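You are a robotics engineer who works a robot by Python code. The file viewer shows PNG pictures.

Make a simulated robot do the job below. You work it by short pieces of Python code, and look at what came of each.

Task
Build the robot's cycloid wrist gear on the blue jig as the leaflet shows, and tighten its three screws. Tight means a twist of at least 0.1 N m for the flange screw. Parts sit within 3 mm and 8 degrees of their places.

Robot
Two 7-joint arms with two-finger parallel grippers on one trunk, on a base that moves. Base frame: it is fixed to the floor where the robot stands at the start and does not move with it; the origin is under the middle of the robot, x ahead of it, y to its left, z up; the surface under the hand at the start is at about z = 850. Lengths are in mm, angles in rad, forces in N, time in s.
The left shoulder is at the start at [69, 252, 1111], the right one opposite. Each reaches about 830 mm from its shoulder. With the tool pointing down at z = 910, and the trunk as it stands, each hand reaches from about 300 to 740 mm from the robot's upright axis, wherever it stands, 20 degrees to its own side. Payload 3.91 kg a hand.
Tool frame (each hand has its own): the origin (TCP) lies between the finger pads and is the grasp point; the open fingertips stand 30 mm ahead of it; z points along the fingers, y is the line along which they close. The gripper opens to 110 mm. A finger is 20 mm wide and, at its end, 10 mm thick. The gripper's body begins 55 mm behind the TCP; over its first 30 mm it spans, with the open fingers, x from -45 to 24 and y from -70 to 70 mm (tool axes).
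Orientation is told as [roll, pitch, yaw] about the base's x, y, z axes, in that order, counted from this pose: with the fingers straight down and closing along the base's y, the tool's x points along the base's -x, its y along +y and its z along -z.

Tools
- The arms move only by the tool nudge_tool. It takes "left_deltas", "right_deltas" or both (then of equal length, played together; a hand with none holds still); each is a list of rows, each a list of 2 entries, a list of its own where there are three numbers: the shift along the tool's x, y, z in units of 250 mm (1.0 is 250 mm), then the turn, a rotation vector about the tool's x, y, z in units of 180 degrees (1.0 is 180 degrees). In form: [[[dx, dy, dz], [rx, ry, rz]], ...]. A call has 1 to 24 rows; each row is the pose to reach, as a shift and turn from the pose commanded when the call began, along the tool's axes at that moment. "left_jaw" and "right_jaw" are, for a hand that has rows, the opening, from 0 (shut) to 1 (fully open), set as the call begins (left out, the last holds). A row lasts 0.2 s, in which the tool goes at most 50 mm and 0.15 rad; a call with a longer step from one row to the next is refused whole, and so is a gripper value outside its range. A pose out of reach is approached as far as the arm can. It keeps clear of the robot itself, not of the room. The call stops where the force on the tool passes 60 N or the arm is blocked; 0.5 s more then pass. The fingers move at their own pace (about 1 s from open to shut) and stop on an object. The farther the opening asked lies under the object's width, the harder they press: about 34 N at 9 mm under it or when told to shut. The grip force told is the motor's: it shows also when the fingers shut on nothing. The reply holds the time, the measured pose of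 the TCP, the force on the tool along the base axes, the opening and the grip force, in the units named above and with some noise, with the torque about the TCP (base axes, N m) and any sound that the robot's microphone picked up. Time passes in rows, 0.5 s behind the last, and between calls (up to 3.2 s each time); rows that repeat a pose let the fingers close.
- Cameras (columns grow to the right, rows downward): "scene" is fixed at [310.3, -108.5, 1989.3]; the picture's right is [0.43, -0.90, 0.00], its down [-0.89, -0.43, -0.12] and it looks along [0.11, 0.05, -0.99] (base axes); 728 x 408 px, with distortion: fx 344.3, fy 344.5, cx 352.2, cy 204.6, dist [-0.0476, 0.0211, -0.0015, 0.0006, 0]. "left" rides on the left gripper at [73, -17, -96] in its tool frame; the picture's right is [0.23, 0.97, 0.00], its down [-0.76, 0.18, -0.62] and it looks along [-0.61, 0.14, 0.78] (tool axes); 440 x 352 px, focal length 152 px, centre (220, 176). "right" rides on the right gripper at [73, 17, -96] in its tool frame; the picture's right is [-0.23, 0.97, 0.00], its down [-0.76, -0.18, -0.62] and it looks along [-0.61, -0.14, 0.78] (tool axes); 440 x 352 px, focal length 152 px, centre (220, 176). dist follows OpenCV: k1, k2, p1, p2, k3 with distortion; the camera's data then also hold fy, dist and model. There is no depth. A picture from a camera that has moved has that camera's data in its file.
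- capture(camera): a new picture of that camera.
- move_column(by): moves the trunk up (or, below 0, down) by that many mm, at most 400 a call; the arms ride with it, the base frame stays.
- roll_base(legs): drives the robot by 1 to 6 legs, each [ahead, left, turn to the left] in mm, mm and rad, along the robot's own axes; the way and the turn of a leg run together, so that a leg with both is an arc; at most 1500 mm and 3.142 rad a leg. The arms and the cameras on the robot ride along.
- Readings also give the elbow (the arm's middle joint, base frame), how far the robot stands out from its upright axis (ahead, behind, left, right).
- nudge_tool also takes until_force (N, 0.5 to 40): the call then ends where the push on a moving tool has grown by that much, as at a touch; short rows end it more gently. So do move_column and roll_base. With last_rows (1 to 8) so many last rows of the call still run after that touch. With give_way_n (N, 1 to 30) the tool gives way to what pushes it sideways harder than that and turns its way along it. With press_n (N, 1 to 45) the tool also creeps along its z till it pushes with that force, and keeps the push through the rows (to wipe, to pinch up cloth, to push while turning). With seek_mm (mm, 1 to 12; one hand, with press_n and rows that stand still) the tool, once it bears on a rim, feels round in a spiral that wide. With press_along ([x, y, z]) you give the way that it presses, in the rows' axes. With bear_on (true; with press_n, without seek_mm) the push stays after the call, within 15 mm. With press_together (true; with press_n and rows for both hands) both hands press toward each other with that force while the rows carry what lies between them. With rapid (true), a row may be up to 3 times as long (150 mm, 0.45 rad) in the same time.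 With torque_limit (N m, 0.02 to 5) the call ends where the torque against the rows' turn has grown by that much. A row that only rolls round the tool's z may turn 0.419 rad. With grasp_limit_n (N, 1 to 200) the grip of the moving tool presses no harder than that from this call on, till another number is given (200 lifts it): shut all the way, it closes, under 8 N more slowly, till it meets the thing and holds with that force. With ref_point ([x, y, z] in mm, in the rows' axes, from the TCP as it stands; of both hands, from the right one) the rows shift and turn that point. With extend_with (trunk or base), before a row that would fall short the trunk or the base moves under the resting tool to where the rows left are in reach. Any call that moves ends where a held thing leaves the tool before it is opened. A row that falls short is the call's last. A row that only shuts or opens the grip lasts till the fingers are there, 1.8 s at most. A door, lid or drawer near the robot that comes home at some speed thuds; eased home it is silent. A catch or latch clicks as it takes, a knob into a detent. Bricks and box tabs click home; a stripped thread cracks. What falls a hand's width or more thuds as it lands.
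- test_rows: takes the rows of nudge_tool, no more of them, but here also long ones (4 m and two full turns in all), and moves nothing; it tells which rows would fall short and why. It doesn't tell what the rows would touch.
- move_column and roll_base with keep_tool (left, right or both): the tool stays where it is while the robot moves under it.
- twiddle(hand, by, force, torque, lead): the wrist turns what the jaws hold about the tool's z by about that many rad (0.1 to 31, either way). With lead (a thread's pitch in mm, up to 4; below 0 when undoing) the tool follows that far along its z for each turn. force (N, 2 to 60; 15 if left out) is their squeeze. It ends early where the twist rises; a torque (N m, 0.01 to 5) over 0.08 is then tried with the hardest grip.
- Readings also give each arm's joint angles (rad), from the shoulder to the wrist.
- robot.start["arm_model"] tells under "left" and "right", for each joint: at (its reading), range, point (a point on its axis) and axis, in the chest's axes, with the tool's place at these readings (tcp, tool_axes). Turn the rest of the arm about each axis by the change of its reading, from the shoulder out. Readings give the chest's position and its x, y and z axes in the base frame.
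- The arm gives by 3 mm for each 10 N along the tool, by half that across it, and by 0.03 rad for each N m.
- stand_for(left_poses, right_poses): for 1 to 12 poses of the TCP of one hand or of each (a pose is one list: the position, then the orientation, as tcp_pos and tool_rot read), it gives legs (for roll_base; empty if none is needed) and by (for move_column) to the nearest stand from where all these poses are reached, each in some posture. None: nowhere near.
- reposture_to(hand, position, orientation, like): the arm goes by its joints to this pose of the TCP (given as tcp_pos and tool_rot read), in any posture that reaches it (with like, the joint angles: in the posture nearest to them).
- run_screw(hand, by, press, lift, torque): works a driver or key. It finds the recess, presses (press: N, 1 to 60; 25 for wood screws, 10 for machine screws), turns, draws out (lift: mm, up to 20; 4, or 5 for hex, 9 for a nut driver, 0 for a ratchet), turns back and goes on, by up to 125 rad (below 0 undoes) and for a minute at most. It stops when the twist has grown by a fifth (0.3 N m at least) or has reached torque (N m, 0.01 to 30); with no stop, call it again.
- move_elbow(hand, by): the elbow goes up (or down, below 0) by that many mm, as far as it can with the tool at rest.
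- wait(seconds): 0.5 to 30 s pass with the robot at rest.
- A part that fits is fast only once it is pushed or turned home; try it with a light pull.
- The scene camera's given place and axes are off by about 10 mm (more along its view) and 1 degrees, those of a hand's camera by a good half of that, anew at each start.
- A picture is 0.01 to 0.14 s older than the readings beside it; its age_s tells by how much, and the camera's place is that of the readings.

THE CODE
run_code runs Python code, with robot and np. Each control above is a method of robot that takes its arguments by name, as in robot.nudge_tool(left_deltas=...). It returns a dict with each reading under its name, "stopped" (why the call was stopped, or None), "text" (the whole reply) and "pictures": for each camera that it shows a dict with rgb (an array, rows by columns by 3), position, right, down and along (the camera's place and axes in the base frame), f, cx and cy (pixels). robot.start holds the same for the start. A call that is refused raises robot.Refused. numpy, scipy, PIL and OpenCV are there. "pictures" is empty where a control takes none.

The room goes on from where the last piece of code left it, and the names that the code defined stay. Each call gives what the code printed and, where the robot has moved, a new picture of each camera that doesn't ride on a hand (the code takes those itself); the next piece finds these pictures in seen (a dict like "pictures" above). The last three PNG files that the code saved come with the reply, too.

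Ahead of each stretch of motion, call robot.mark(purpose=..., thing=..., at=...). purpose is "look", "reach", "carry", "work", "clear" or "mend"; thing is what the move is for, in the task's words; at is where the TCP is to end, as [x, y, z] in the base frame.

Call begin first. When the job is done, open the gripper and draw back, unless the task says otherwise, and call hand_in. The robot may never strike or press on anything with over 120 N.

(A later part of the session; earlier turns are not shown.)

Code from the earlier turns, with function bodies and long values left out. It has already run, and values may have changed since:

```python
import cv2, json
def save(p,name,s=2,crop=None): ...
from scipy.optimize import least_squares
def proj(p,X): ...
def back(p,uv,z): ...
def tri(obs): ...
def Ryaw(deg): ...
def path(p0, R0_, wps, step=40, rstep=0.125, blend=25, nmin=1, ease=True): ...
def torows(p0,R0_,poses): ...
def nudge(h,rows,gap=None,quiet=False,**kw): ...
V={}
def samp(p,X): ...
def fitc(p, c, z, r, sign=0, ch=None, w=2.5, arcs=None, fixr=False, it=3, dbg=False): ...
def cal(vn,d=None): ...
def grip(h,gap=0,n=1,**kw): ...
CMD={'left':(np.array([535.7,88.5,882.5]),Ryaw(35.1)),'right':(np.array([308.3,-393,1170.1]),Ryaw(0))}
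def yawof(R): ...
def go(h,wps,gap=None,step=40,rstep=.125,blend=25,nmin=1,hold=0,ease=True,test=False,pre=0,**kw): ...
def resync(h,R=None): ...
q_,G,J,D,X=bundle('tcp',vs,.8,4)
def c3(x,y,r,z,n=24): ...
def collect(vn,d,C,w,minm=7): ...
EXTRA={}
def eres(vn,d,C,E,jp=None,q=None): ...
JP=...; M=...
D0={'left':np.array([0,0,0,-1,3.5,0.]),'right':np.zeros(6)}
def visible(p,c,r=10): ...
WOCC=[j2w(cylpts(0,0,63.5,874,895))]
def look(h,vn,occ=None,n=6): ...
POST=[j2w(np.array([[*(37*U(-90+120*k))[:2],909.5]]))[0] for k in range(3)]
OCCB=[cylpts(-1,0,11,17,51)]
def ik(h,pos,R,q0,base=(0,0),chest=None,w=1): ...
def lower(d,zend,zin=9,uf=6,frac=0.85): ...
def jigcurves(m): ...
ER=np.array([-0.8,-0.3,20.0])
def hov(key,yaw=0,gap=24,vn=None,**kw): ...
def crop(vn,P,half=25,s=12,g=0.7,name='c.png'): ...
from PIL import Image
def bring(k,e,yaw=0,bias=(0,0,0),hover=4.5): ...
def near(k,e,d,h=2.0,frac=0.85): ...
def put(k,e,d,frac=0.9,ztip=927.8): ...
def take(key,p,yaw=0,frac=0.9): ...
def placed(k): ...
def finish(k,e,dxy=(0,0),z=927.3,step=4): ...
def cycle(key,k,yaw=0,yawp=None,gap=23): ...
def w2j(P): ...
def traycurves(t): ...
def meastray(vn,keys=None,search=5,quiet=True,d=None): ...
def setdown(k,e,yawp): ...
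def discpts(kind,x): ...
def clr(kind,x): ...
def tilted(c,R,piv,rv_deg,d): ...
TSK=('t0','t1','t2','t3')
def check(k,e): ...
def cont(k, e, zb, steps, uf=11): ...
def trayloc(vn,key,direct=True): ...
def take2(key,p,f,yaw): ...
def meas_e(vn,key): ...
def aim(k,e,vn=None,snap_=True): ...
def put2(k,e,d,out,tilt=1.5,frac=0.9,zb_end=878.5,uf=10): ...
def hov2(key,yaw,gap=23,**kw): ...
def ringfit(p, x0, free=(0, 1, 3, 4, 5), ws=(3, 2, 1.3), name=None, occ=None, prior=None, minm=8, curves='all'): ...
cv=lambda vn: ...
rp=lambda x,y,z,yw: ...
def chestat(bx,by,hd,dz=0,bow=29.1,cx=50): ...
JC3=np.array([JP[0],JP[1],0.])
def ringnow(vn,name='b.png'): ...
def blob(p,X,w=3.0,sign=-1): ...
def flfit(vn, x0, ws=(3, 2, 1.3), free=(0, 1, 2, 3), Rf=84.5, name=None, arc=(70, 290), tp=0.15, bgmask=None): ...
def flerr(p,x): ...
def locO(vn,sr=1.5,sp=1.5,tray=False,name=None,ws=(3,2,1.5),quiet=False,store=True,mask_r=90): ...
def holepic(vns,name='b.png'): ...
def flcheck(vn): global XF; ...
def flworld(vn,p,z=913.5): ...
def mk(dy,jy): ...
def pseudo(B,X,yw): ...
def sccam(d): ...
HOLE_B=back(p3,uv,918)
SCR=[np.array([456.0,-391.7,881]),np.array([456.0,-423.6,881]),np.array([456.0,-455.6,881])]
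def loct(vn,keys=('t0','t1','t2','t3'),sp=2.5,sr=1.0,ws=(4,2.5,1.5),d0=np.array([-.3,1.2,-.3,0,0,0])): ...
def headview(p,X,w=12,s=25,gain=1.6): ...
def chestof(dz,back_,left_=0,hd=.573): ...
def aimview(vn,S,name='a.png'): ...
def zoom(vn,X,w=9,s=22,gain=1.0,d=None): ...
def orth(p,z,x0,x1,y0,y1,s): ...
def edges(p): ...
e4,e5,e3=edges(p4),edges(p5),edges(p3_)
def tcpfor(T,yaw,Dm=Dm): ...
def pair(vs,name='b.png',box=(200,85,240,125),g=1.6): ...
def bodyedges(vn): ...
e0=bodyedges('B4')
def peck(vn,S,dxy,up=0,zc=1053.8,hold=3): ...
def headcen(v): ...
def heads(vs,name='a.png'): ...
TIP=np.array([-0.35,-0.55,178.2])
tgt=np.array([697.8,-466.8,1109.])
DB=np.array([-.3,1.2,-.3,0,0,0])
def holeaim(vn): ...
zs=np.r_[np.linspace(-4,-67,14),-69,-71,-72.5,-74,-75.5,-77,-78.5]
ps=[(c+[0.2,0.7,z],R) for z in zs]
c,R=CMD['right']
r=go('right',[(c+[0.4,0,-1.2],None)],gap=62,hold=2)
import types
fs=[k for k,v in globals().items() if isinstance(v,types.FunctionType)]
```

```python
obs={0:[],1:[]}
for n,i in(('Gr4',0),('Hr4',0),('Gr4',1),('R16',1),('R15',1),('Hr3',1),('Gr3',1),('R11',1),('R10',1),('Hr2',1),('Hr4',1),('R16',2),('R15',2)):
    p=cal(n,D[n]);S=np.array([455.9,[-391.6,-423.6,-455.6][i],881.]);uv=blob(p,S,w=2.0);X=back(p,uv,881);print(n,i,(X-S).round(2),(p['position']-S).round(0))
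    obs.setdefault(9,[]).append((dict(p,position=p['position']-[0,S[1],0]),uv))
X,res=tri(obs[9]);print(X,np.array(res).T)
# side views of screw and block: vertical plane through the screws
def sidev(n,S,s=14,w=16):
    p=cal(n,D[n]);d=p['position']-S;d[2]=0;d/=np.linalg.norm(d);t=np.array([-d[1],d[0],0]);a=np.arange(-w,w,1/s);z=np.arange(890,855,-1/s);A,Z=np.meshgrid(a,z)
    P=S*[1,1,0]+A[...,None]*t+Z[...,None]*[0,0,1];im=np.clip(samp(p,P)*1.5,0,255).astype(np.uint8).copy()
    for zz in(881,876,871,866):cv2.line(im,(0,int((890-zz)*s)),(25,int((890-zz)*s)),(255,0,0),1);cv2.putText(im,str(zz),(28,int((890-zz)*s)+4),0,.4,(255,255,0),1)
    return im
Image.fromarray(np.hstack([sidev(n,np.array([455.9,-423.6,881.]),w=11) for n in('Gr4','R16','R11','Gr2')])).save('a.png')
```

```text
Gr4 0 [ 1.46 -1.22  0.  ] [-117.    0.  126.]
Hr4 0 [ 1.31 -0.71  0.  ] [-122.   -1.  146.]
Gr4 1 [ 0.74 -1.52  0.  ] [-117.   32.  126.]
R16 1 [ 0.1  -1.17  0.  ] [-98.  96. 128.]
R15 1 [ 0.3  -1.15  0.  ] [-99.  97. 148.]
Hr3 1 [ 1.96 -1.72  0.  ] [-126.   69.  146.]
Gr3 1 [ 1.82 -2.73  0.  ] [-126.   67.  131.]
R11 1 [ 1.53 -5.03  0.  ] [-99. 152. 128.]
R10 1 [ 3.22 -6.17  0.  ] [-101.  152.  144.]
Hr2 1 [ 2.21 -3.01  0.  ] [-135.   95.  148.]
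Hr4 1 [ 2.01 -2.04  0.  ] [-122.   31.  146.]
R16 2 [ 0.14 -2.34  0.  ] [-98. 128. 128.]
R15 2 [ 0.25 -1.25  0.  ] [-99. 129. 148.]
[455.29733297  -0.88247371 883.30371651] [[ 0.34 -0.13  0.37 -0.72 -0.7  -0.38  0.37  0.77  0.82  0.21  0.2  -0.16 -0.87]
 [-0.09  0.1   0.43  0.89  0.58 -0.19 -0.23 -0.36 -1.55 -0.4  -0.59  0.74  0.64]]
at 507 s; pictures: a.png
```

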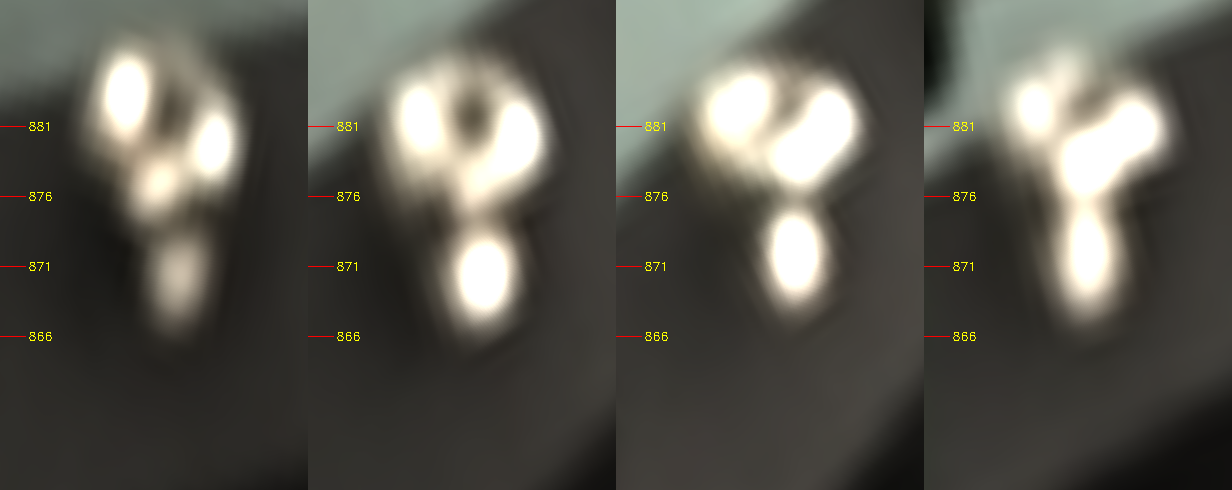

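```python
rows=[]
for z in(869,872,875):
    t=[]
    for n in('Gr4','R16','R11','S3','S4','B3','T0','S0'):
        I=orth(cal(n,D[n]),z,432,482,-478,-370,3);im=np.clip(I*2.2,0,255).astype(np.uint8).copy()
        for x in(445,466):cv2.line(im,((x-432)*3,0),((x-432)*3,324),(255,0,0),1)
        for y in(-376,-471):cv2.line(im,(0,(-370-y)*3),(150,(-370-y)*3),(255,0,0),1)
        cv2.putText(im,n+' %d'%z,(2,320),0,.45,(255,255,0),1);t.append(im)
    rows.append(np.hstack(t))
Image.fromarray(np.vstack(rows)).save('a.png')
print(ER,OCCB,WOCC.__len__(),TSK)
```

```text
[-0.8 -0.3 20. ] [array([[ 10.        ,   0.        ,  17.        ],
       [  9.62518409,   2.8470095 ,  17.        ],
       [  8.52627944,   5.5       ,  17.        ],
       [  6.77817459,   7.77817459,  17.        ],
       [  4.5       ,   9.52627944,  17.        ],
       [  1.8470095 ,  10.62518409,  17.        ],
       [ -1.        ,  11.        ,  17.        ],
       [ -3.8470095 ,  10.62518409,  17.        ],
       [ -6.5       ,   9.52627944,  17.        ],
       [ -8.77817459,   7.77817459,  17.        ],
       [-10.52627944,   5.5       ,  17.        ],
       [-11.62518409,   2.8470095 ,  17.        ],
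       [-12.        ,   0.        ,  17.        ],
       [-11.62518409,  -2.8470095 ,  17.        ],
       [-10.52627944,  -5.5       ,  17.        ],
       [ -8.77817459,  -7.77817459,  17.        ],
       [ -6.5       ,  -9.52627944,  17.        ],
       [ -3.8470095 , -10.62518409,  17.        ],
       [ -1.        , -11.        ,  17.        ],
       [  1.8470095 , -10.62518409,  17.        ],
       [  4.5       ,  -9.52627944,  17.        ],
       [  6.77817459,  -7.77817459,  17.        ],
       [  8.52627944,  -5.5       ,  17.        ],
       [  9.62518409,  -2.8470095 ,  17.        ],
       [ 10.        ,   0.        ,  51.        ],
       [  9.62518409,   2.8470095 ,  51.        ],
       [  8.52627944,   5.5       ,  51.        ],
       [  6.77817459,   7.77817459,  51.        ],
       [  4.5       ,   9.52627944,  51.        ],
       [  1.8470095 ,  10.62518409,  51.        ],
       [ -1.        ,  11.        ,  51.        ],
       [ -3.8470095 ,  10.62518409,  51.        ],
       [ -6.5       ,   9.52627944,  51.        ],
       [ -8.77817459,   7.77817459,  51.        ],
       [-10.52627944,   5.5       ,  51.        ],
       [-11.62518409,   2.8470095 ,  51.        ],
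       [-12.        ,   0.        ,  51.        ],
       [-11.62518409,  -2.8470095 ,  51.        ],
       [-10.52627944,  -5.5       ,  51.        ],
       [ -8.77817459,  -7.77817459,  51.        ],
       [ -6.5       ,  -9.52627944,  51.        ],
       [ -3.8470095 , -10.62518409,  51.        ],
       [ -1.        , -11.        ,  51.        ],
       [  1.8470095 , -10.62518409,  51.        ],
       [  4.5       ,  -9.52627944,  51.        ],
       [  6.77817459,  -7.77817459,  51.        ],
       [  8.52627944,  -5.5       ,  51.        ],
       [  9.62518409,  -2.8470095 ,  51.        ]])] 11 ('t0', 't1', 't2', 't3')
at 507 s; pictures: a.png
```

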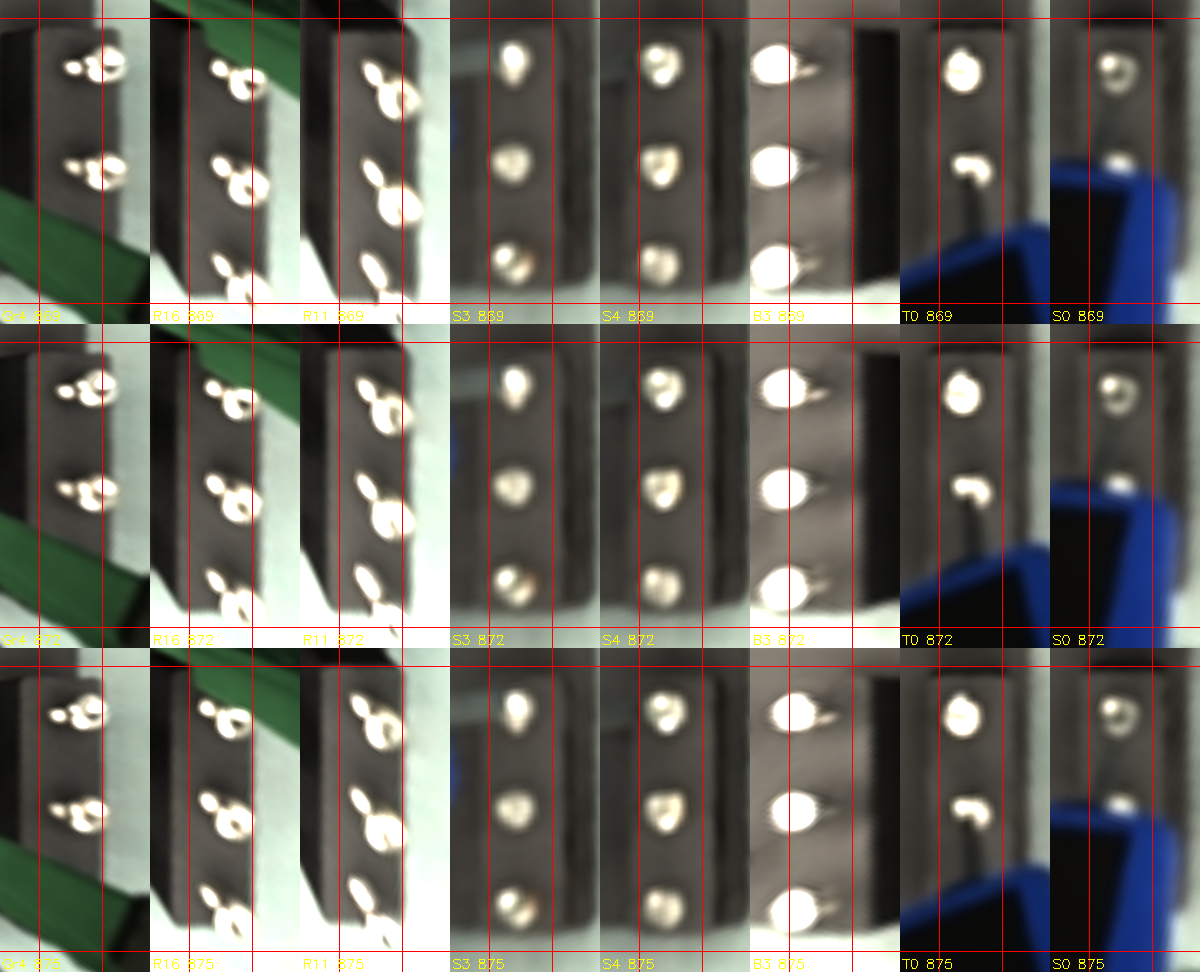

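```python
resync('right');c,R=CMD['right']
for S in SCR:S[2]=881.8
ES=np.array([-0.6,-0.3,23.2])   # head-top centre in the tool frame when held
def tcpat(X,yaw,e=ES,Dm=np.array([1.0,1.0,0.3])): return np.array(X,float)-Ryaw(yaw)@e-Dm
h0=tcpat([455.3,-391.8,881.8+19],-90)
wp=[(c+[0,0,88],None),(np.array([625,-445,1120.]),-93),(h0+[12,-3,55],-90),(h0,-90)]
print(h0,go('right',wp,test=True))
c0=CMD['right']
for k,(P_,yw) in enumerate(zip(POST,(-90,-150,-30))):
    print(k,robot.test_rows(right_deltas=torows(c,R,[(np.array([455,-420,990.]),Ryaw(yw)),(np.array([455,-420,905.]),Ryaw(yw)),(np.array([455,-420,990.]),Ryaw(yw)),(np.r_[P_[:2],990],Ryaw(yw)),(np.r_[P_[:2],945],Ryaw(yw))]))['text'])
robot.mark(purpose='clear',thing='electric driver',at=(c+[0,0,88]).round().tolist())
ps=path(c,R,wp,step=40,blend=18);n1=next(i for i,(q,_) in enumerate(ps) if q[2]>1112)+1;print(len(ps),n1)
r=nudge('right',torows(c,R,ps[:n1]));CMD['right']=ps[n1-1]
robot.mark(purpose='reach',thing='first flange screw',at=h0.round().tolist())
r=nudge('right',torows(*CMD['right'],ps[n1:]),gap=24);CMD['right']=ps[-1]
look('right','U0',n=12)
save(V['U0'],'a.png',2.5)
```

```text
[ 454.6 -392.2  923.7] every row is in reach
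0 every row is in reach
1 every row is in reach
2 every row is in reach
13 3
t 508.6 stop: None | right [687.7, -465.8, 1123.9] [ -0.06   0.   -95.17] F [-0.1, 0.7, 0.2] T [-0.04, 0.04, 0.03] gap 61.8 gf 0.1
   > right joints allow a turn about the tool's z of: [4.189, -1.745]
t 511.9 stop: None | right [454.3, -393.1, 927.7] [  0.06   0.   -89.95] F [0.3, 0.3, -0.1] T [-0.02, -0.02, 0.0] gap 24.0 gf 0.2
   > right joints allow a turn about the tool's z of: [4.014, -2.269]
U0 cmd [ 454.6 -392.2  923.7] yaw -90.0 | read-cmd [-0.3 -0.9  4. ] [ 0.   -0.06  0.05] | cam-cmd [ 0.8 -2.6  1.9] [-0.09 -0.06  0.16]
at 512 s; pictures: scene, a.png
```

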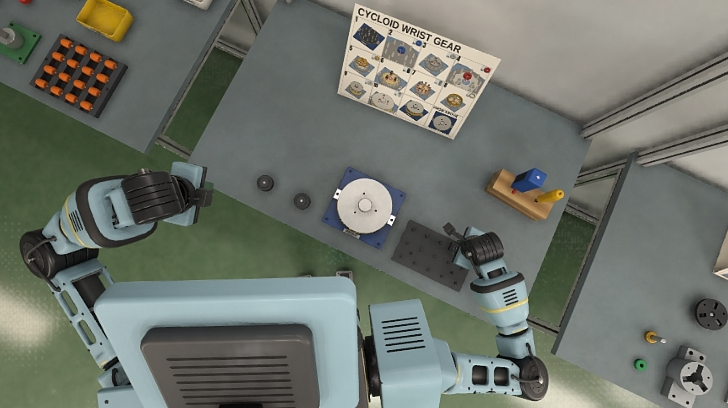

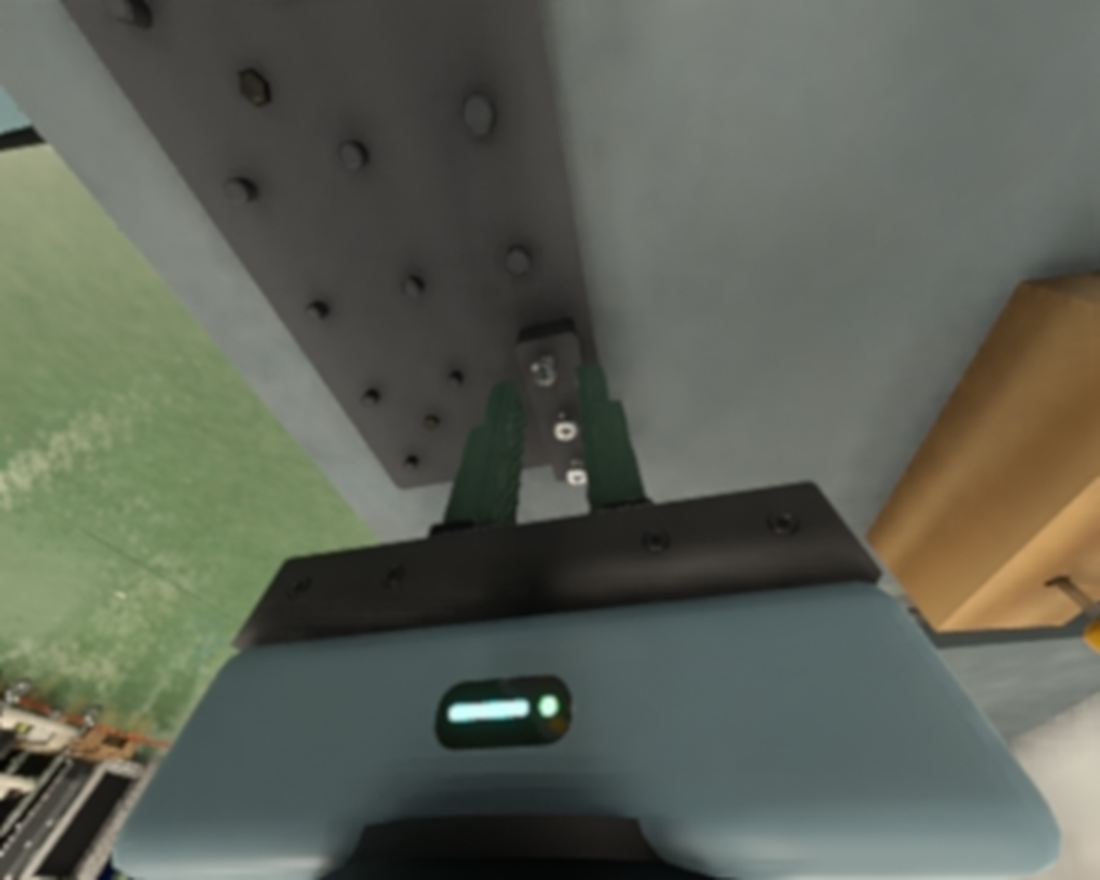

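```python
def loct2(vn,occ=(),keys=('t0','t1','t2','t3'),sp=(2.5,2.5,1.2),sr=2.5,ws=(4,2.5,1.5),d0=np.array([1.,1.0,.2,0,0,0])):
    v=V[vn];v['occ']=list(occ);d=d0.copy();C={k:EXTRA[k] for k in keys}
    for w in ws:
        E=collect(vn,d,C,w,minm=4)
        def f(d):
            r_=eres(vn,d,C,E)/.5;r_=np.sign(r_)*np.sqrt(np.log1p(r_**2))*.6
            return np.r_[(d-d0)/[*sp,sr,sr,2*sr],r_]
        d=least_squares(f,d).x
    D[vn]=d;p=cal(vn,d);print(vn,d.round(2),{k:len(e[0]) for k,e in E.items()},'med %.2f'%np.median(abs(eres(vn,d,C,E))),p['tcp'].round(2),np.degrees(p['R'][:2,2]).round(2))
    return p
p=loct2('U0')
Image.fromarray(np.hstack([headview(p,S,s=18,gain=1.3) for S in SCR])).save('a.png')
save(V['U0'],'b.png',12,(190,120,250,200))
```

```text
U0 [ 1.25  1.34 -0.43 -0.1  -0.34  0.41] {'t0': 42, 't1': 17, 't2': 5} med 0.06 [ 456.1  -392.6   926.22] [ 0.08 -0.05]
at 512 s; pictures: a.png, b.png
```

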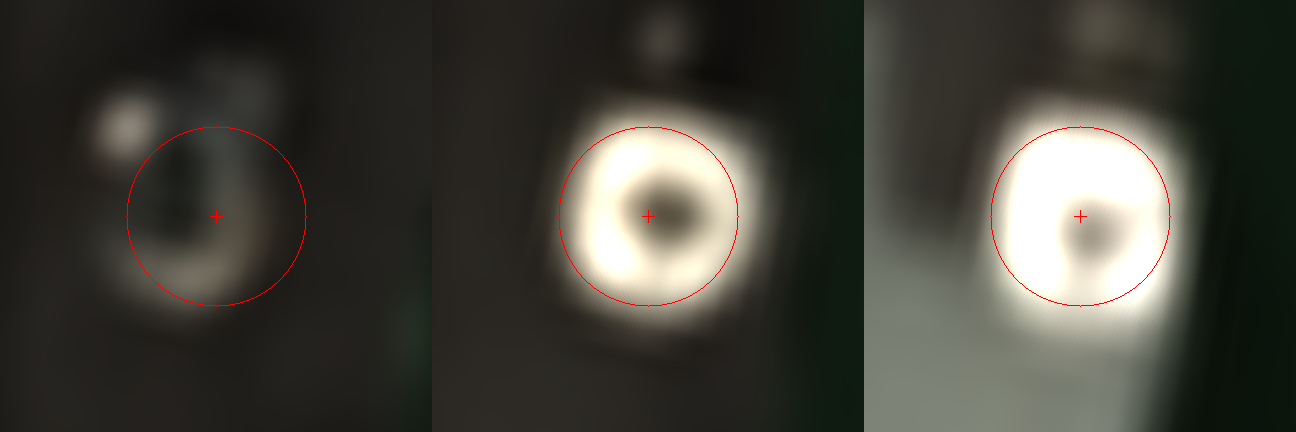

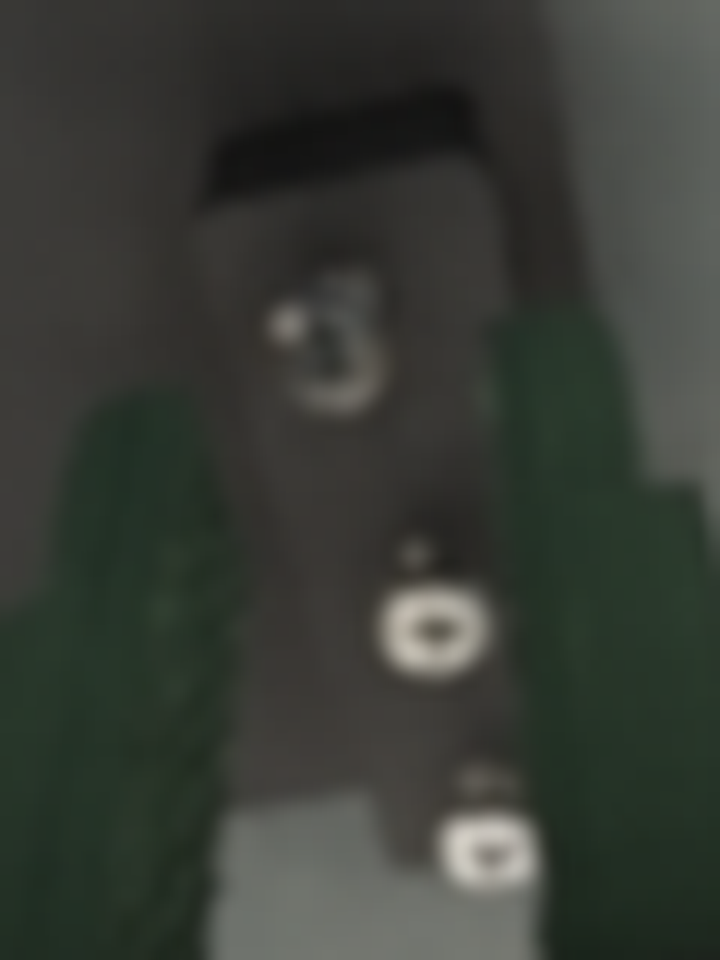

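```python
c,R=CMD['right']
robot.mark(purpose='reach',thing='first flange screw',at=[456,-391,905])
r=go('right',[(c+[0.2,1.1,-8],None),(c+[0.2,1.1,-21.2],None)],step=8,blend=0,until_force=5)
look('right','U1',n=12);p=loct2('U1')
Hd=np.array([453.6,-391.9,881.6]);print(((Hd-p['tcp'])@p['R']).round(2))
save(V['U1'],'b.png',12,(190,125,250,185))
Image.fromarray(np.hstack([headview(p,S,s=18,gain=1.8) for S in SCR[:2]])).save('a.png')
```

```text
t 513.3 stop: None | right [454.3, -390.3, 905.4] [  0.06  -0.11 -89.95] F [-0.2, -0.4, 0.0] T [0.01, -0.02, 0.01] gap 24.0 gf 0.0
   > right joints allow a turn about the tool's z of: [4.189, -2.269]
U1 cmd [ 454.8 -391.1  902.5] yaw -90.0 | read-cmd [-0.5  0.8  2.9] [-0.11 -0.06  0.05] | cam-cmd [ 1.4 -3.1  3. ] [-0.07 -0.1   0.18]
U1 [ 0.66  0.97  0.05 -0.25 -0.06  0.05] {'t0': 42, 't1': 17, 't2': 6} med 0.07 [ 455.91 -391.26  905.48] [ 0.08 -0.11]
[-0.59 -2.35 23.88]
at 513 s; pictures: scene, b.png, a.png
```

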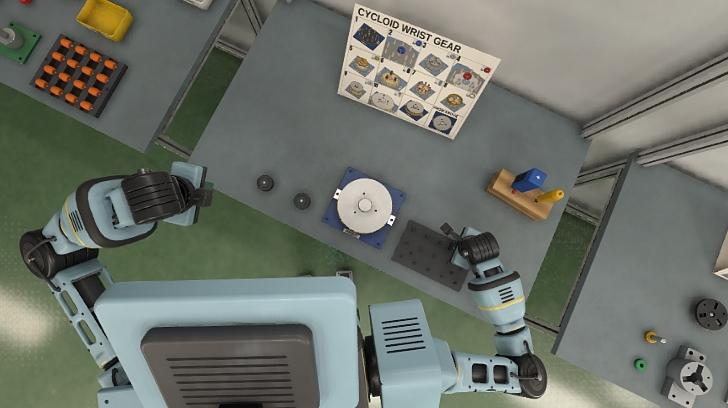

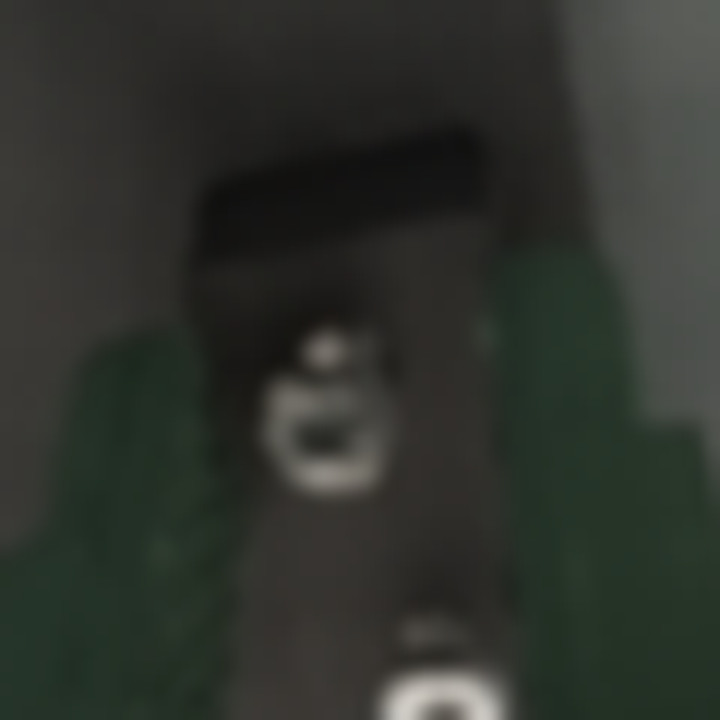

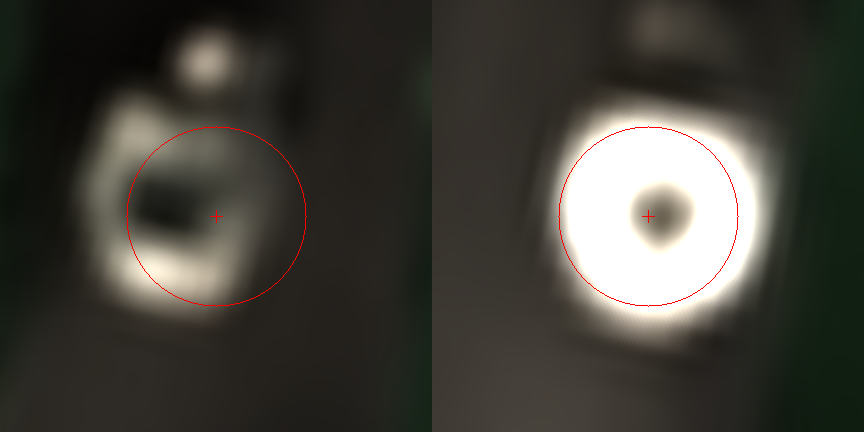

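```python
r=grip('right',0)
look('right','U2',n=12);p=loct2('U2')
def heldview(vn,name='b.png',g=2.2,box=(200,135,240,175),s=18,marks=()):
    I=V[vn].get('raw',V[vn]['f32']);x0,y0,x1,y1=box;im=cv2.resize(np.clip(I[y0:y1,x0:x1],0,255).astype(np.float32),None,fx=s,fy=s,interpolation=cv2.INTER_CUBIC)
    im=np.clip(255*(np.clip(im,0,255)/255)**0.6*g/2,0,255).astype(np.uint8).copy();p=cal(vn,D.get(vn))
    for P,col in marks:
        for q in (proj(p,np.atleast_2d(P))-[x0,y0])*s: cv2.circle(im,(int(round(q[0])),int(round(q[1]))),1,col,-1)
    if name:Image.fromarray(im).save(name)
    return im
def tcirc(p,e,r,n=40): th=np.linspace(0,2*np.pi,n);return p['tcp']+(np.array(e)+np.stack([r*np.cos(th),r*np.sin(th),th*0],1))@p['R'].T
heldview('U2',marks=[(tcirc(p,[0,-.3,23.8],5.2),(255,0,255)),(tcirc(p,[0,-.3,34],2.5,20),(0,255,255))])
```

```text
t 513.8 stop: None | right [454.3, -390.3, 905.4] [  0.06  -0.11 -89.95] F [-0.1, 0.4, 0.3] T [-0.02, 0.0, -0.01] gap 10.0 gf 34.0
   > right joints allow a turn about the tool's z of: [4.189, -2.269]
U2 cmd [ 454.8 -391.1  902.5] yaw -90.0 | read-cmd [-0.5  0.8  2.9] [-0.11 -0.06  0.05] | cam-cmd [ 1.4 -3.1  3. ] [-0.07 -0.11  0.17]
U2 [ 0.49  1.1  -0.48  0.03 -0.32  0.33] {'t0': 42, 't1': 17, 't2': 8} med 0.05 [ 455.74 -391.13  904.95] [ 0.1  -0.09]
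at 514 s; pictures: scene, b.png
```

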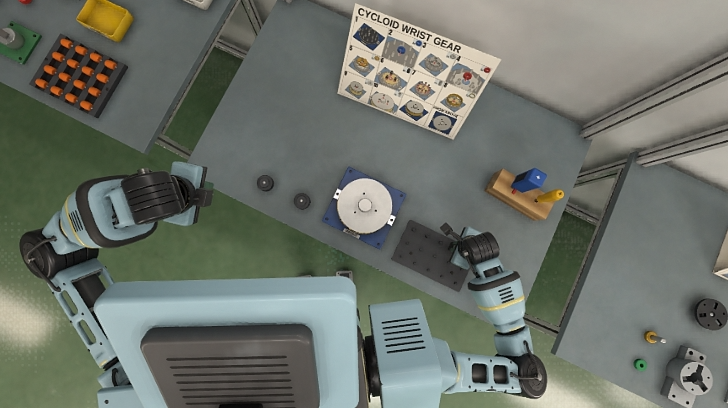

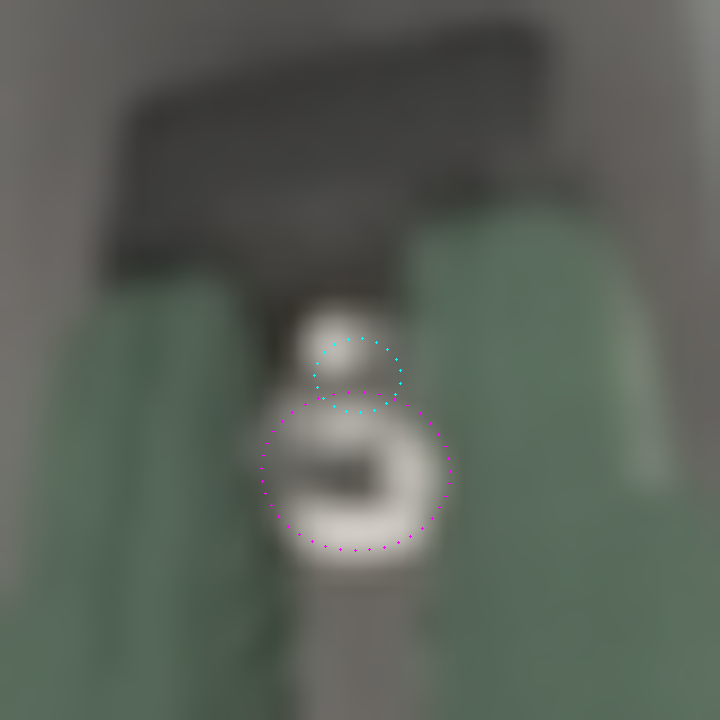

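```python
resync('right');c,R=CMD['right']
hA=np.array([POST[0][0],POST[0][1],968.])-Ryaw(-90)@[-.3,-.3,0]-[0.5,1.2,0]
robot.mark(purpose='carry',thing='first flange screw',at=hA.round().tolist())
pre=[(c+[0,0,z],R) for z in(3,9,17)]
ps=pre+path(pre[-1][0],R,[(c+[0,0,50],-90),(np.array([452,-290,985.]),-90),(hA+[0,-12,14],-90),(hA,-90)],step=38,blend=18)
r=nudge('right',torows(c,R,ps));CMD['right']=ps[-1]
look('right','U3',n=16)
D0['right']=np.array([0.,1.2,0,0,0,0])
OCCS=[np.array([[x,y,z] for x in(-7,7) for y in(-7,7) for z in(22,50)],float)]
V['U3']['occ']=OCCS
p,E=locO('U3',tray=True,ws=(5,3,2,1.5),sp=3,sr=2,name='a.png');flworld('U3',p)
heldview('U3',box=(200,125,240,175),s=16,g=1.8,marks=[(tcirc(p,[-.3,-.3,23.5],5.2),(255,0,255)),(tcirc(p,[-.3,-.3,43],2.5,20),(0,255,255)),(c3(*POST[0][:2],2.75,913.5),(255,0,0))])
```

```text
t 518.0 stop: None | right [446.3, -113.4, 964.7] [ -0.17   0.23 -89.84] F [0.8, -0.4, 0.4] T [0.02, 0.02, 0.03] gap 10.0 gf 34.2
   > right joints allow a turn about the tool's z of: [3.142, -3.142]
U3 cmd [ 446.4 -116.6  968. ] yaw -90.0 | read-cmd [-0.1  3.2 -3.3] [0.23 0.17 0.16] | cam-cmd [-1.3 -0.2 -2.4] [0.2  0.15 0.15]
U3 locO [ 1.5  1.3 -0.1 -0.1 -0.2 -1.7] n 55 med 0.22 tcp [ 447.22 -113.78  965.04] yaw -89.94 tilt [-0.15  0.2 ]
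rim [ -0.21  -0.29 913.5 ] 84.56 holes off [array([ 0.16, -0.08]), array([ 0.32, -0.19])]
at 518 s; pictures: scene, a.png, b.png
```

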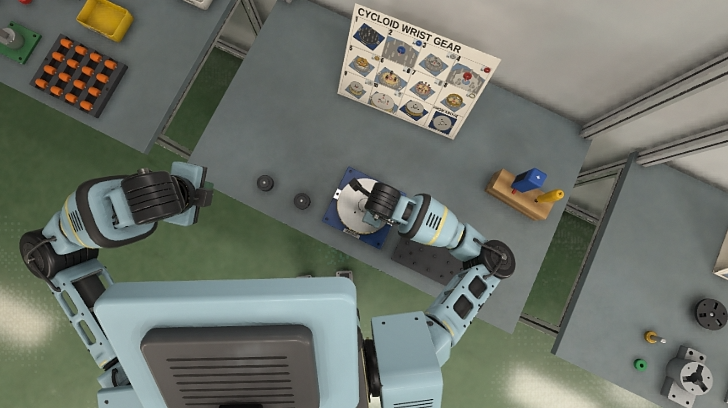

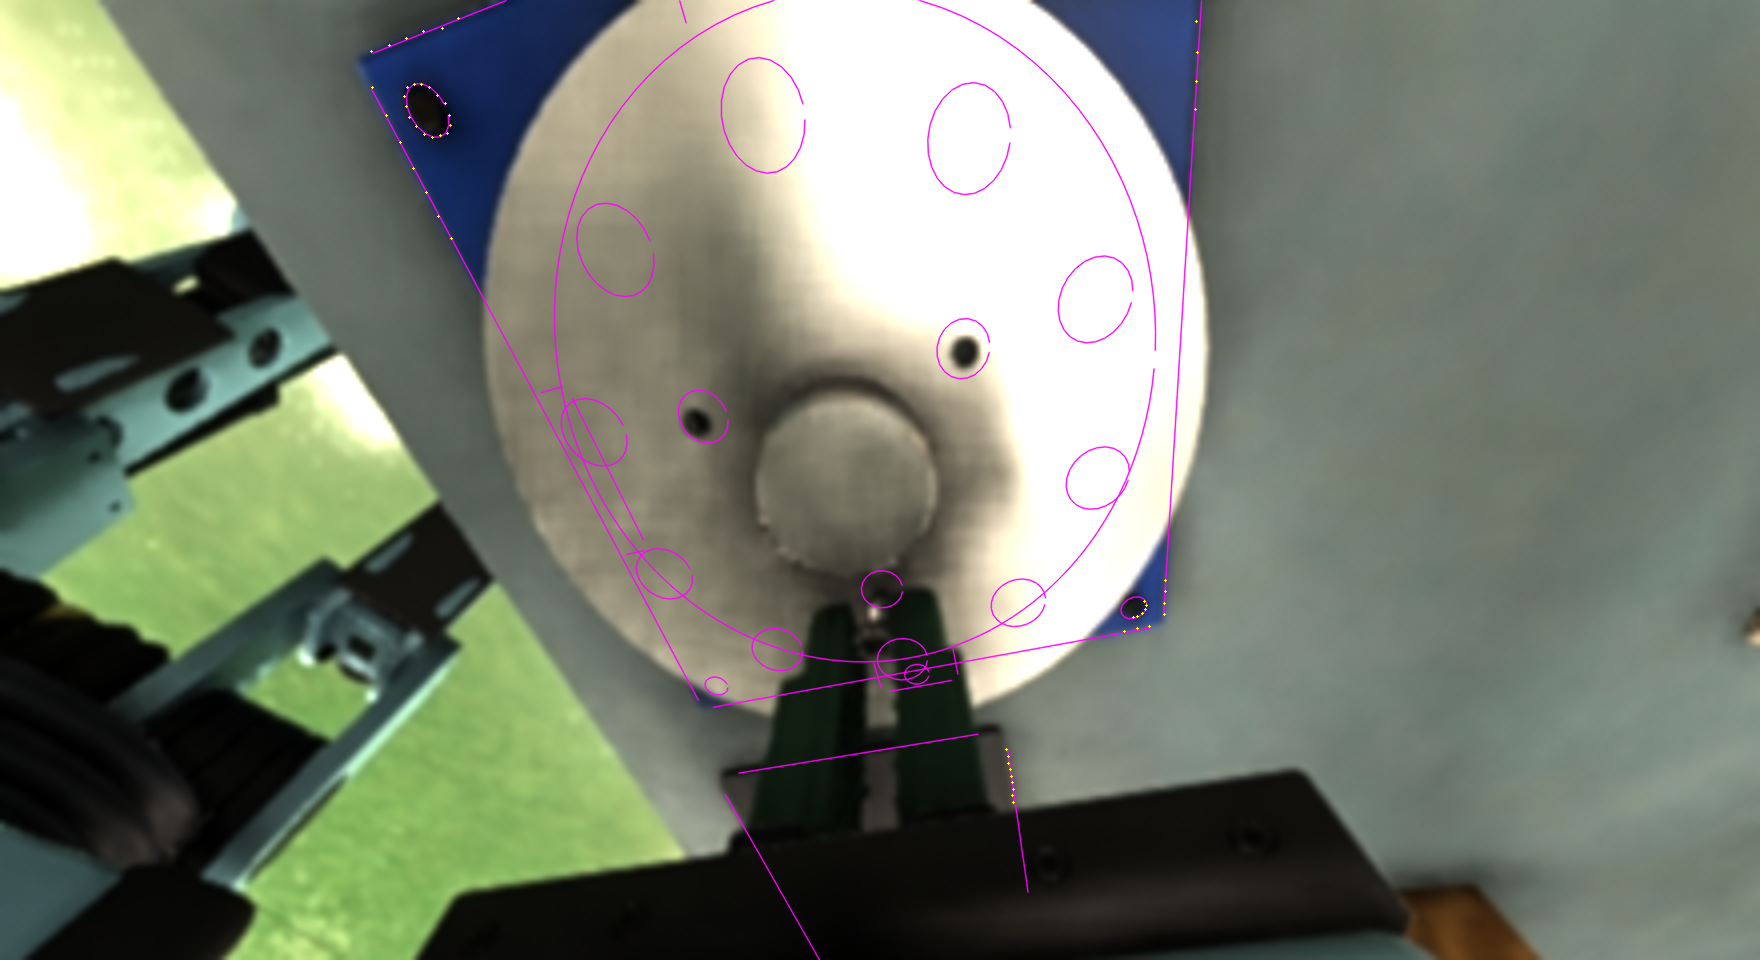

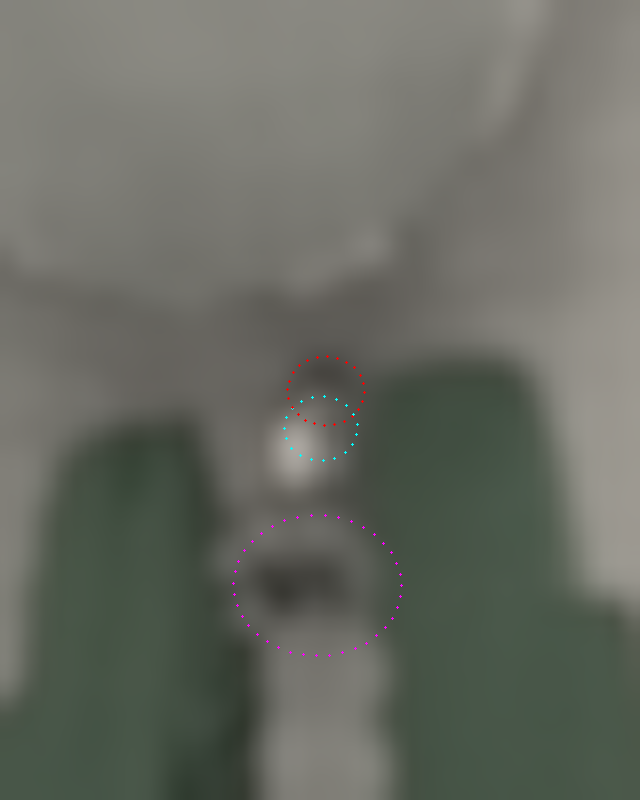

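```python
look('right','U3',n=40);V['U3']['occ']=OCCS
def enh(vn,box=(208,140,232,170),s=28,lo=None,hi=None,marks=(),sharp=1.0):
    I=V[vn].get('raw',V[vn]['f32']).astype(np.float32);I=I+sharp*(I-cv2.GaussianBlur(I,(0,0),1.1));x0,y0,x1,y1=box;J=I[y0:y1,x0:x1]
    lo=np.percentile(J,3) if lo is None else lo;hi=np.percentile(J,93) if hi is None else hi
    im=cv2.resize(J,None,fx=s,fy=s,interpolation=cv2.INTER_CUBIC);im=np.clip((im-lo)/(hi-lo)*255,0,255).astype(np.uint8).copy();p=cal(vn,D.get(vn))
    for P,col in marks:
        for q in (proj(p,np.atleast_2d(P))-[x0,y0])*s: cv2.circle(im,(int(round(q[0])),int(round(q[1]))),1,col,-1)
    return im
p=cal('U3',D['U3']);HA=np.array([POST[0][0]+.1,POST[0][1]-.15,913.5])
mk_=[(tcirc(p,[-.3,-.3,23.5],5.2),(255,0,255)),(tcirc(p,[-.3,-.3,43.3],2.5,24),(0,255,255)),(c3(*HA[:2],2.75,913.5),(255,0,0))]
Image.fromarray(np.hstack([enh('U3'),enh('U3',marks=mk_)])).save('a.png')
for k in(1,2):
    f=fitc(p,POST[k][:2],913.5,2.75,1,w=1.5);print(f['c'][:2]-POST[k][:2],f['r'],f['res'])
print(M)
```

```text
U3 cmd [ 446.4 -116.6  968. ] yaw -90.0 | read-cmd [-0.1  3.2 -3.3] [0.23 0.17 0.16] | cam-cmd [-1.3 -0.2 -2.4] [0.2  0.15 0.15]
[0.10232555 0.07619959] 3.1068554864537092 0.025547389057837128
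[-0.42829692 -0.24253025] 3.1879343499613335 0.03607443155170022
{'a': np.float64(99.21242515555792), 'b': np.float64(104.3396388688358), 'zpl': np.float64(856.3897127277468), 'lx0': np.float64(-98.42999656572304), 'lx1': np.float64(-87.90956013765008), 'ly': np.float64(28.259477624107653), 'Rb': np.float64(86.65688061053025), 'zb': np.float64(872.3607789417639), 'cy0': np.float64(86.15860870465742), 'cy1': np.float64(103.76585206692613), 'cx': np.float64(15.894976710813513), 'zc': np.float64(868.6073661643001), 'rp': np.float64(4.423965994811913), 'zp': np.float64(902.6836698261473), 'rq': np.float64(6.033200099416607), 'zq': np.float64(908.4142199260997), 'bx': np.float64(87.05929375550865), 'by': np.float64(92.0621106854531), 'zbo': np.float64(858.5781998589141), 'rbo': np.float64(4.878414857810388), 'zcb': np.float64(870.9943157422099), 'cby': np.float64(95.9491749245825)}
at 518 s; pictures: a.png
```

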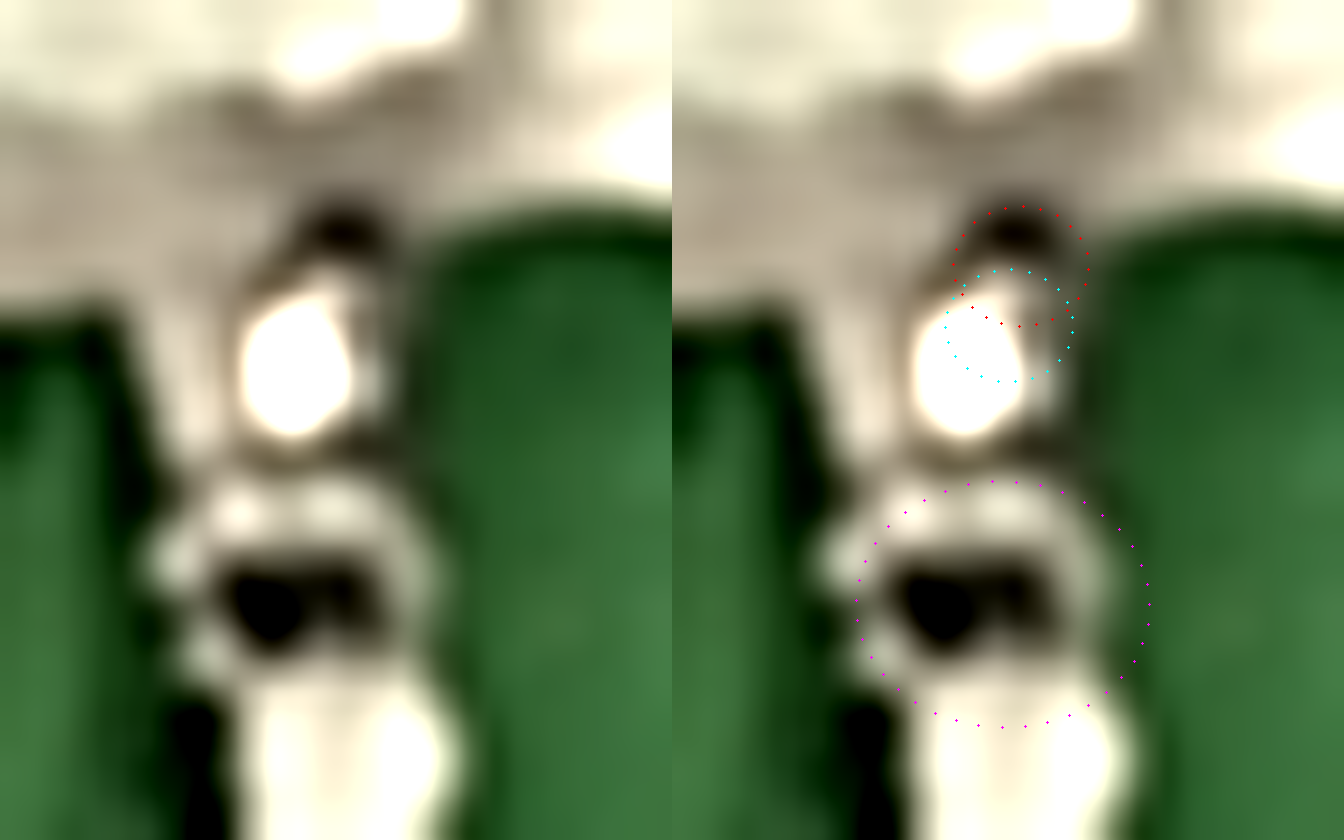

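```python
ET=np.array([-.2,-.4,43.3])
def flloc(vn,k,occ=None,quiet=False):
    # localise on jig, then shift by the flange's own holes and rim
    V[vn]['occ']=OCCS if occ is None else occ
    p,E=locO(vn,tray=True,ws=(5,3,2,1.5),sp=2.5,sr=2,quiet=True);o=[]
    for j in range(3):
        X=np.r_[POST[j][:2],913.5]
        if j!=k and j in FREE and visible(p,X,4):
            o.append((back(p,blob(p,X,w=4),913.5)-X)[:2])
    f=fitc(p,JP[:2],913.5,84.5,-1,w=3,fixr=False);rim=(f['c']-JC3)[:2]
    off=np.mean(o+[rim],0)
    print(vn,D[vn].round(1),'tcp',p['tcp'].round(2),'yaw %.1f'%yawof(p['R']),'tilt',np.degrees(p['R'][:2,2]).round(2),'holes',np.round(o,2).tolist(),'rim',rim.round(2),round(f['r'],2))
    return p,np.r_[POST[k][:2]+off,913.5]
FREE=[0,1,2]
def saim(vn,k,n=24,eh=(-.3,-.3,23.5)):
    look('right',vn,n=n);p,H=flloc(vn,k);t=p['tcp']+p['R']@ET;print('tip',t.round(2),'to go',(H-t).round(2))
    mk_=[(tcirc(p,eh,5.4),(255,0,255)),(tcirc(p,ET,2.5,24),(0,255,255)),(c3(*H[:2],3,913.5),(255,0,0))]
    Image.fromarray(np.hstack([enh(vn,s=22),enh(vn,s=22,marks=mk_)])).save('a.png');return p,H-t
p,H=flloc('U3',0);d=H-(p['tcp']+p['R']@ET);print(d)
c,R=CMD['right']
robot.mark(purpose='carry',thing='first flange screw',at=(p['tcp']+d+[0,0,2]).round().tolist())
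r=go('right',[(c+[d[0]*.85,d[1]*.85,d[2]+2.5],None)],nmin=2)
p,d=saim('U4',0)
```

```text
U3 [ 1.5  1.4 -0.1 -0.1 -0.2 -1.8] tcp [ 447.21 -113.72  965.09] yaw -89.9 tilt [-0.15  0.2 ] holes [[0.18, -0.04], [0.27, -0.12]] rim [-0.21 -0.24] 84.59
[ 0.00557594 -2.10128758 -8.29255129]
t 518.8 stop: None | right [445.4, -115.8, 960.2] [ -0.17   0.23 -89.84] F [-0.1, 0.4, -0.6] T [0.0, 0.01, 0.01] gap 10.0 gf 34.3
   > right joints allow a turn about the tool's z of: [3.142, -3.142]
U4 cmd [ 446.4 -118.4  962.2] yaw -90.0 | read-cmd [-1.   2.6 -2. ] [0.23 0.17 0.16] | cam-cmd [ 0.5  0.4 -1.2] [0.22 0.06 0.08]
U4 [ 1.6  1.4  0.1  0.  -0.3 -1.3] tcp [ 447.71 -115.57  960.69] yaw -90.0 tilt [-0.1   0.22] holes [[-0.15, -0.1], [-0.42, 0.3]] rim [-0.4  -0.27] 84.57
tip [ 447.23 -115.6   917.39] to go [-0.93 -0.16 -3.89]
at 519 s; pictures: scene, a.png
```

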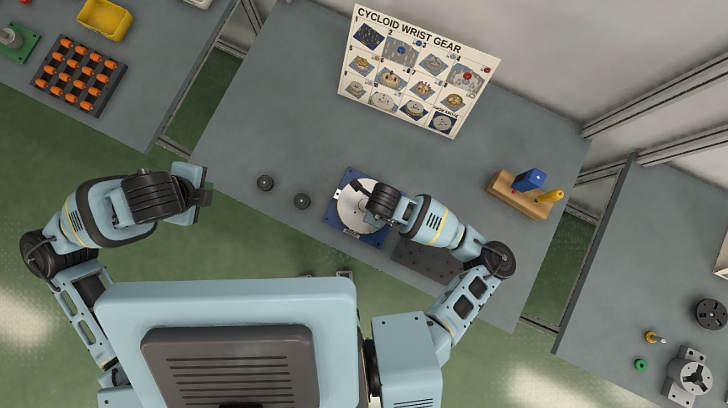

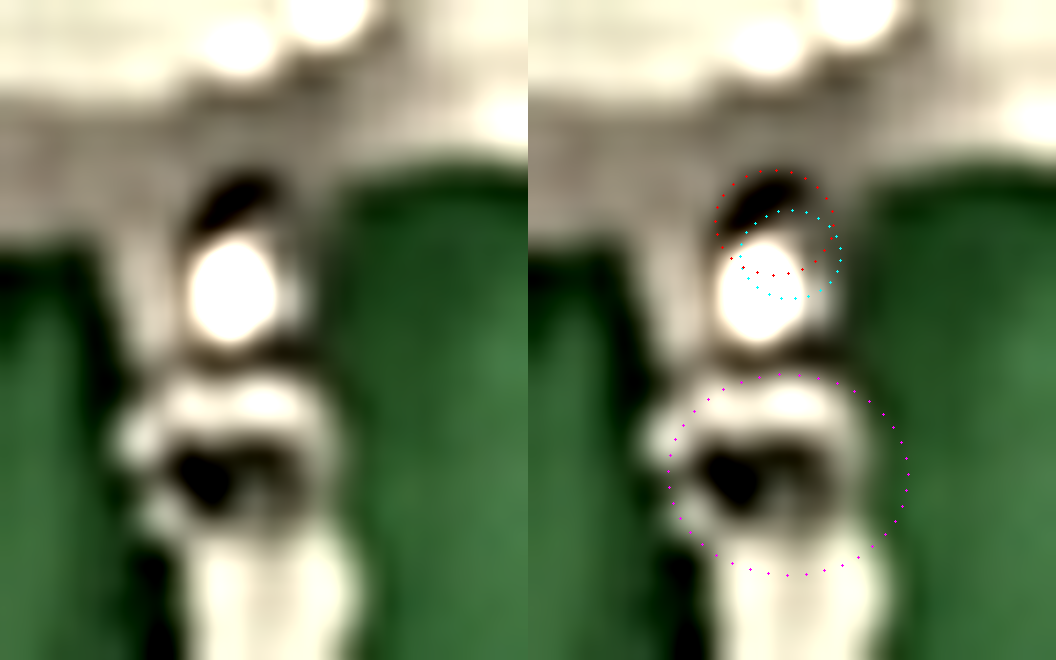

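```python
def insert(d,frac=.9,deep=8,uf=3):
    c,R=CMD['right'];zs=np.r_[d[2]*.3,np.arange(d[2]*.3-1.4,d[2]-deep,-1.4)]
    ps=[(c+[d[0]*frac,d[1]*frac,z],R) for z in zs]
    r=nudge('right',torows(c,R,ps),until_force=uf);CMD['right']=ps[-1]
    if r['stopped']:resync('right')
    return r
robot.mark(purpose='carry',thing='first flange screw',at=[447,-116,953])
r=insert(d);p,d=saim('U5',0)
```

```text
t 520.7 stop: None | right [445.2, -116.8, 949.8] [ -0.17   0.23 -89.84] F [-1.0, 0.5, 0.4] T [0.02, 0.02, -0.01] gap 10.0 gf 33.9
   > right joints allow a turn about the tool's z of: [3.142, -3.142]
U5 cmd [ 445.6 -118.6  951.2] yaw -90.0 | read-cmd [-0.4  1.8 -1.4] [0.23 0.17 0.16] | cam-cmd [ 1.2 -0.8 -1.3] [0.13 0.09 0.14]
U5 [ 0.4  1.7 -0.6  0.1  0.   0.4] tcp [ 446.45 -116.36  949.27] yaw -89.8 tilt [-0.13  0.18] holes [[0.2, 0.53], [-0.15, 0.45]] rim [-0.16  0.21] 84.53
tip [ 445.95 -116.43  905.97] to go [0.64 1.09 7.53]
at 521 s; pictures: scene, a.png
```

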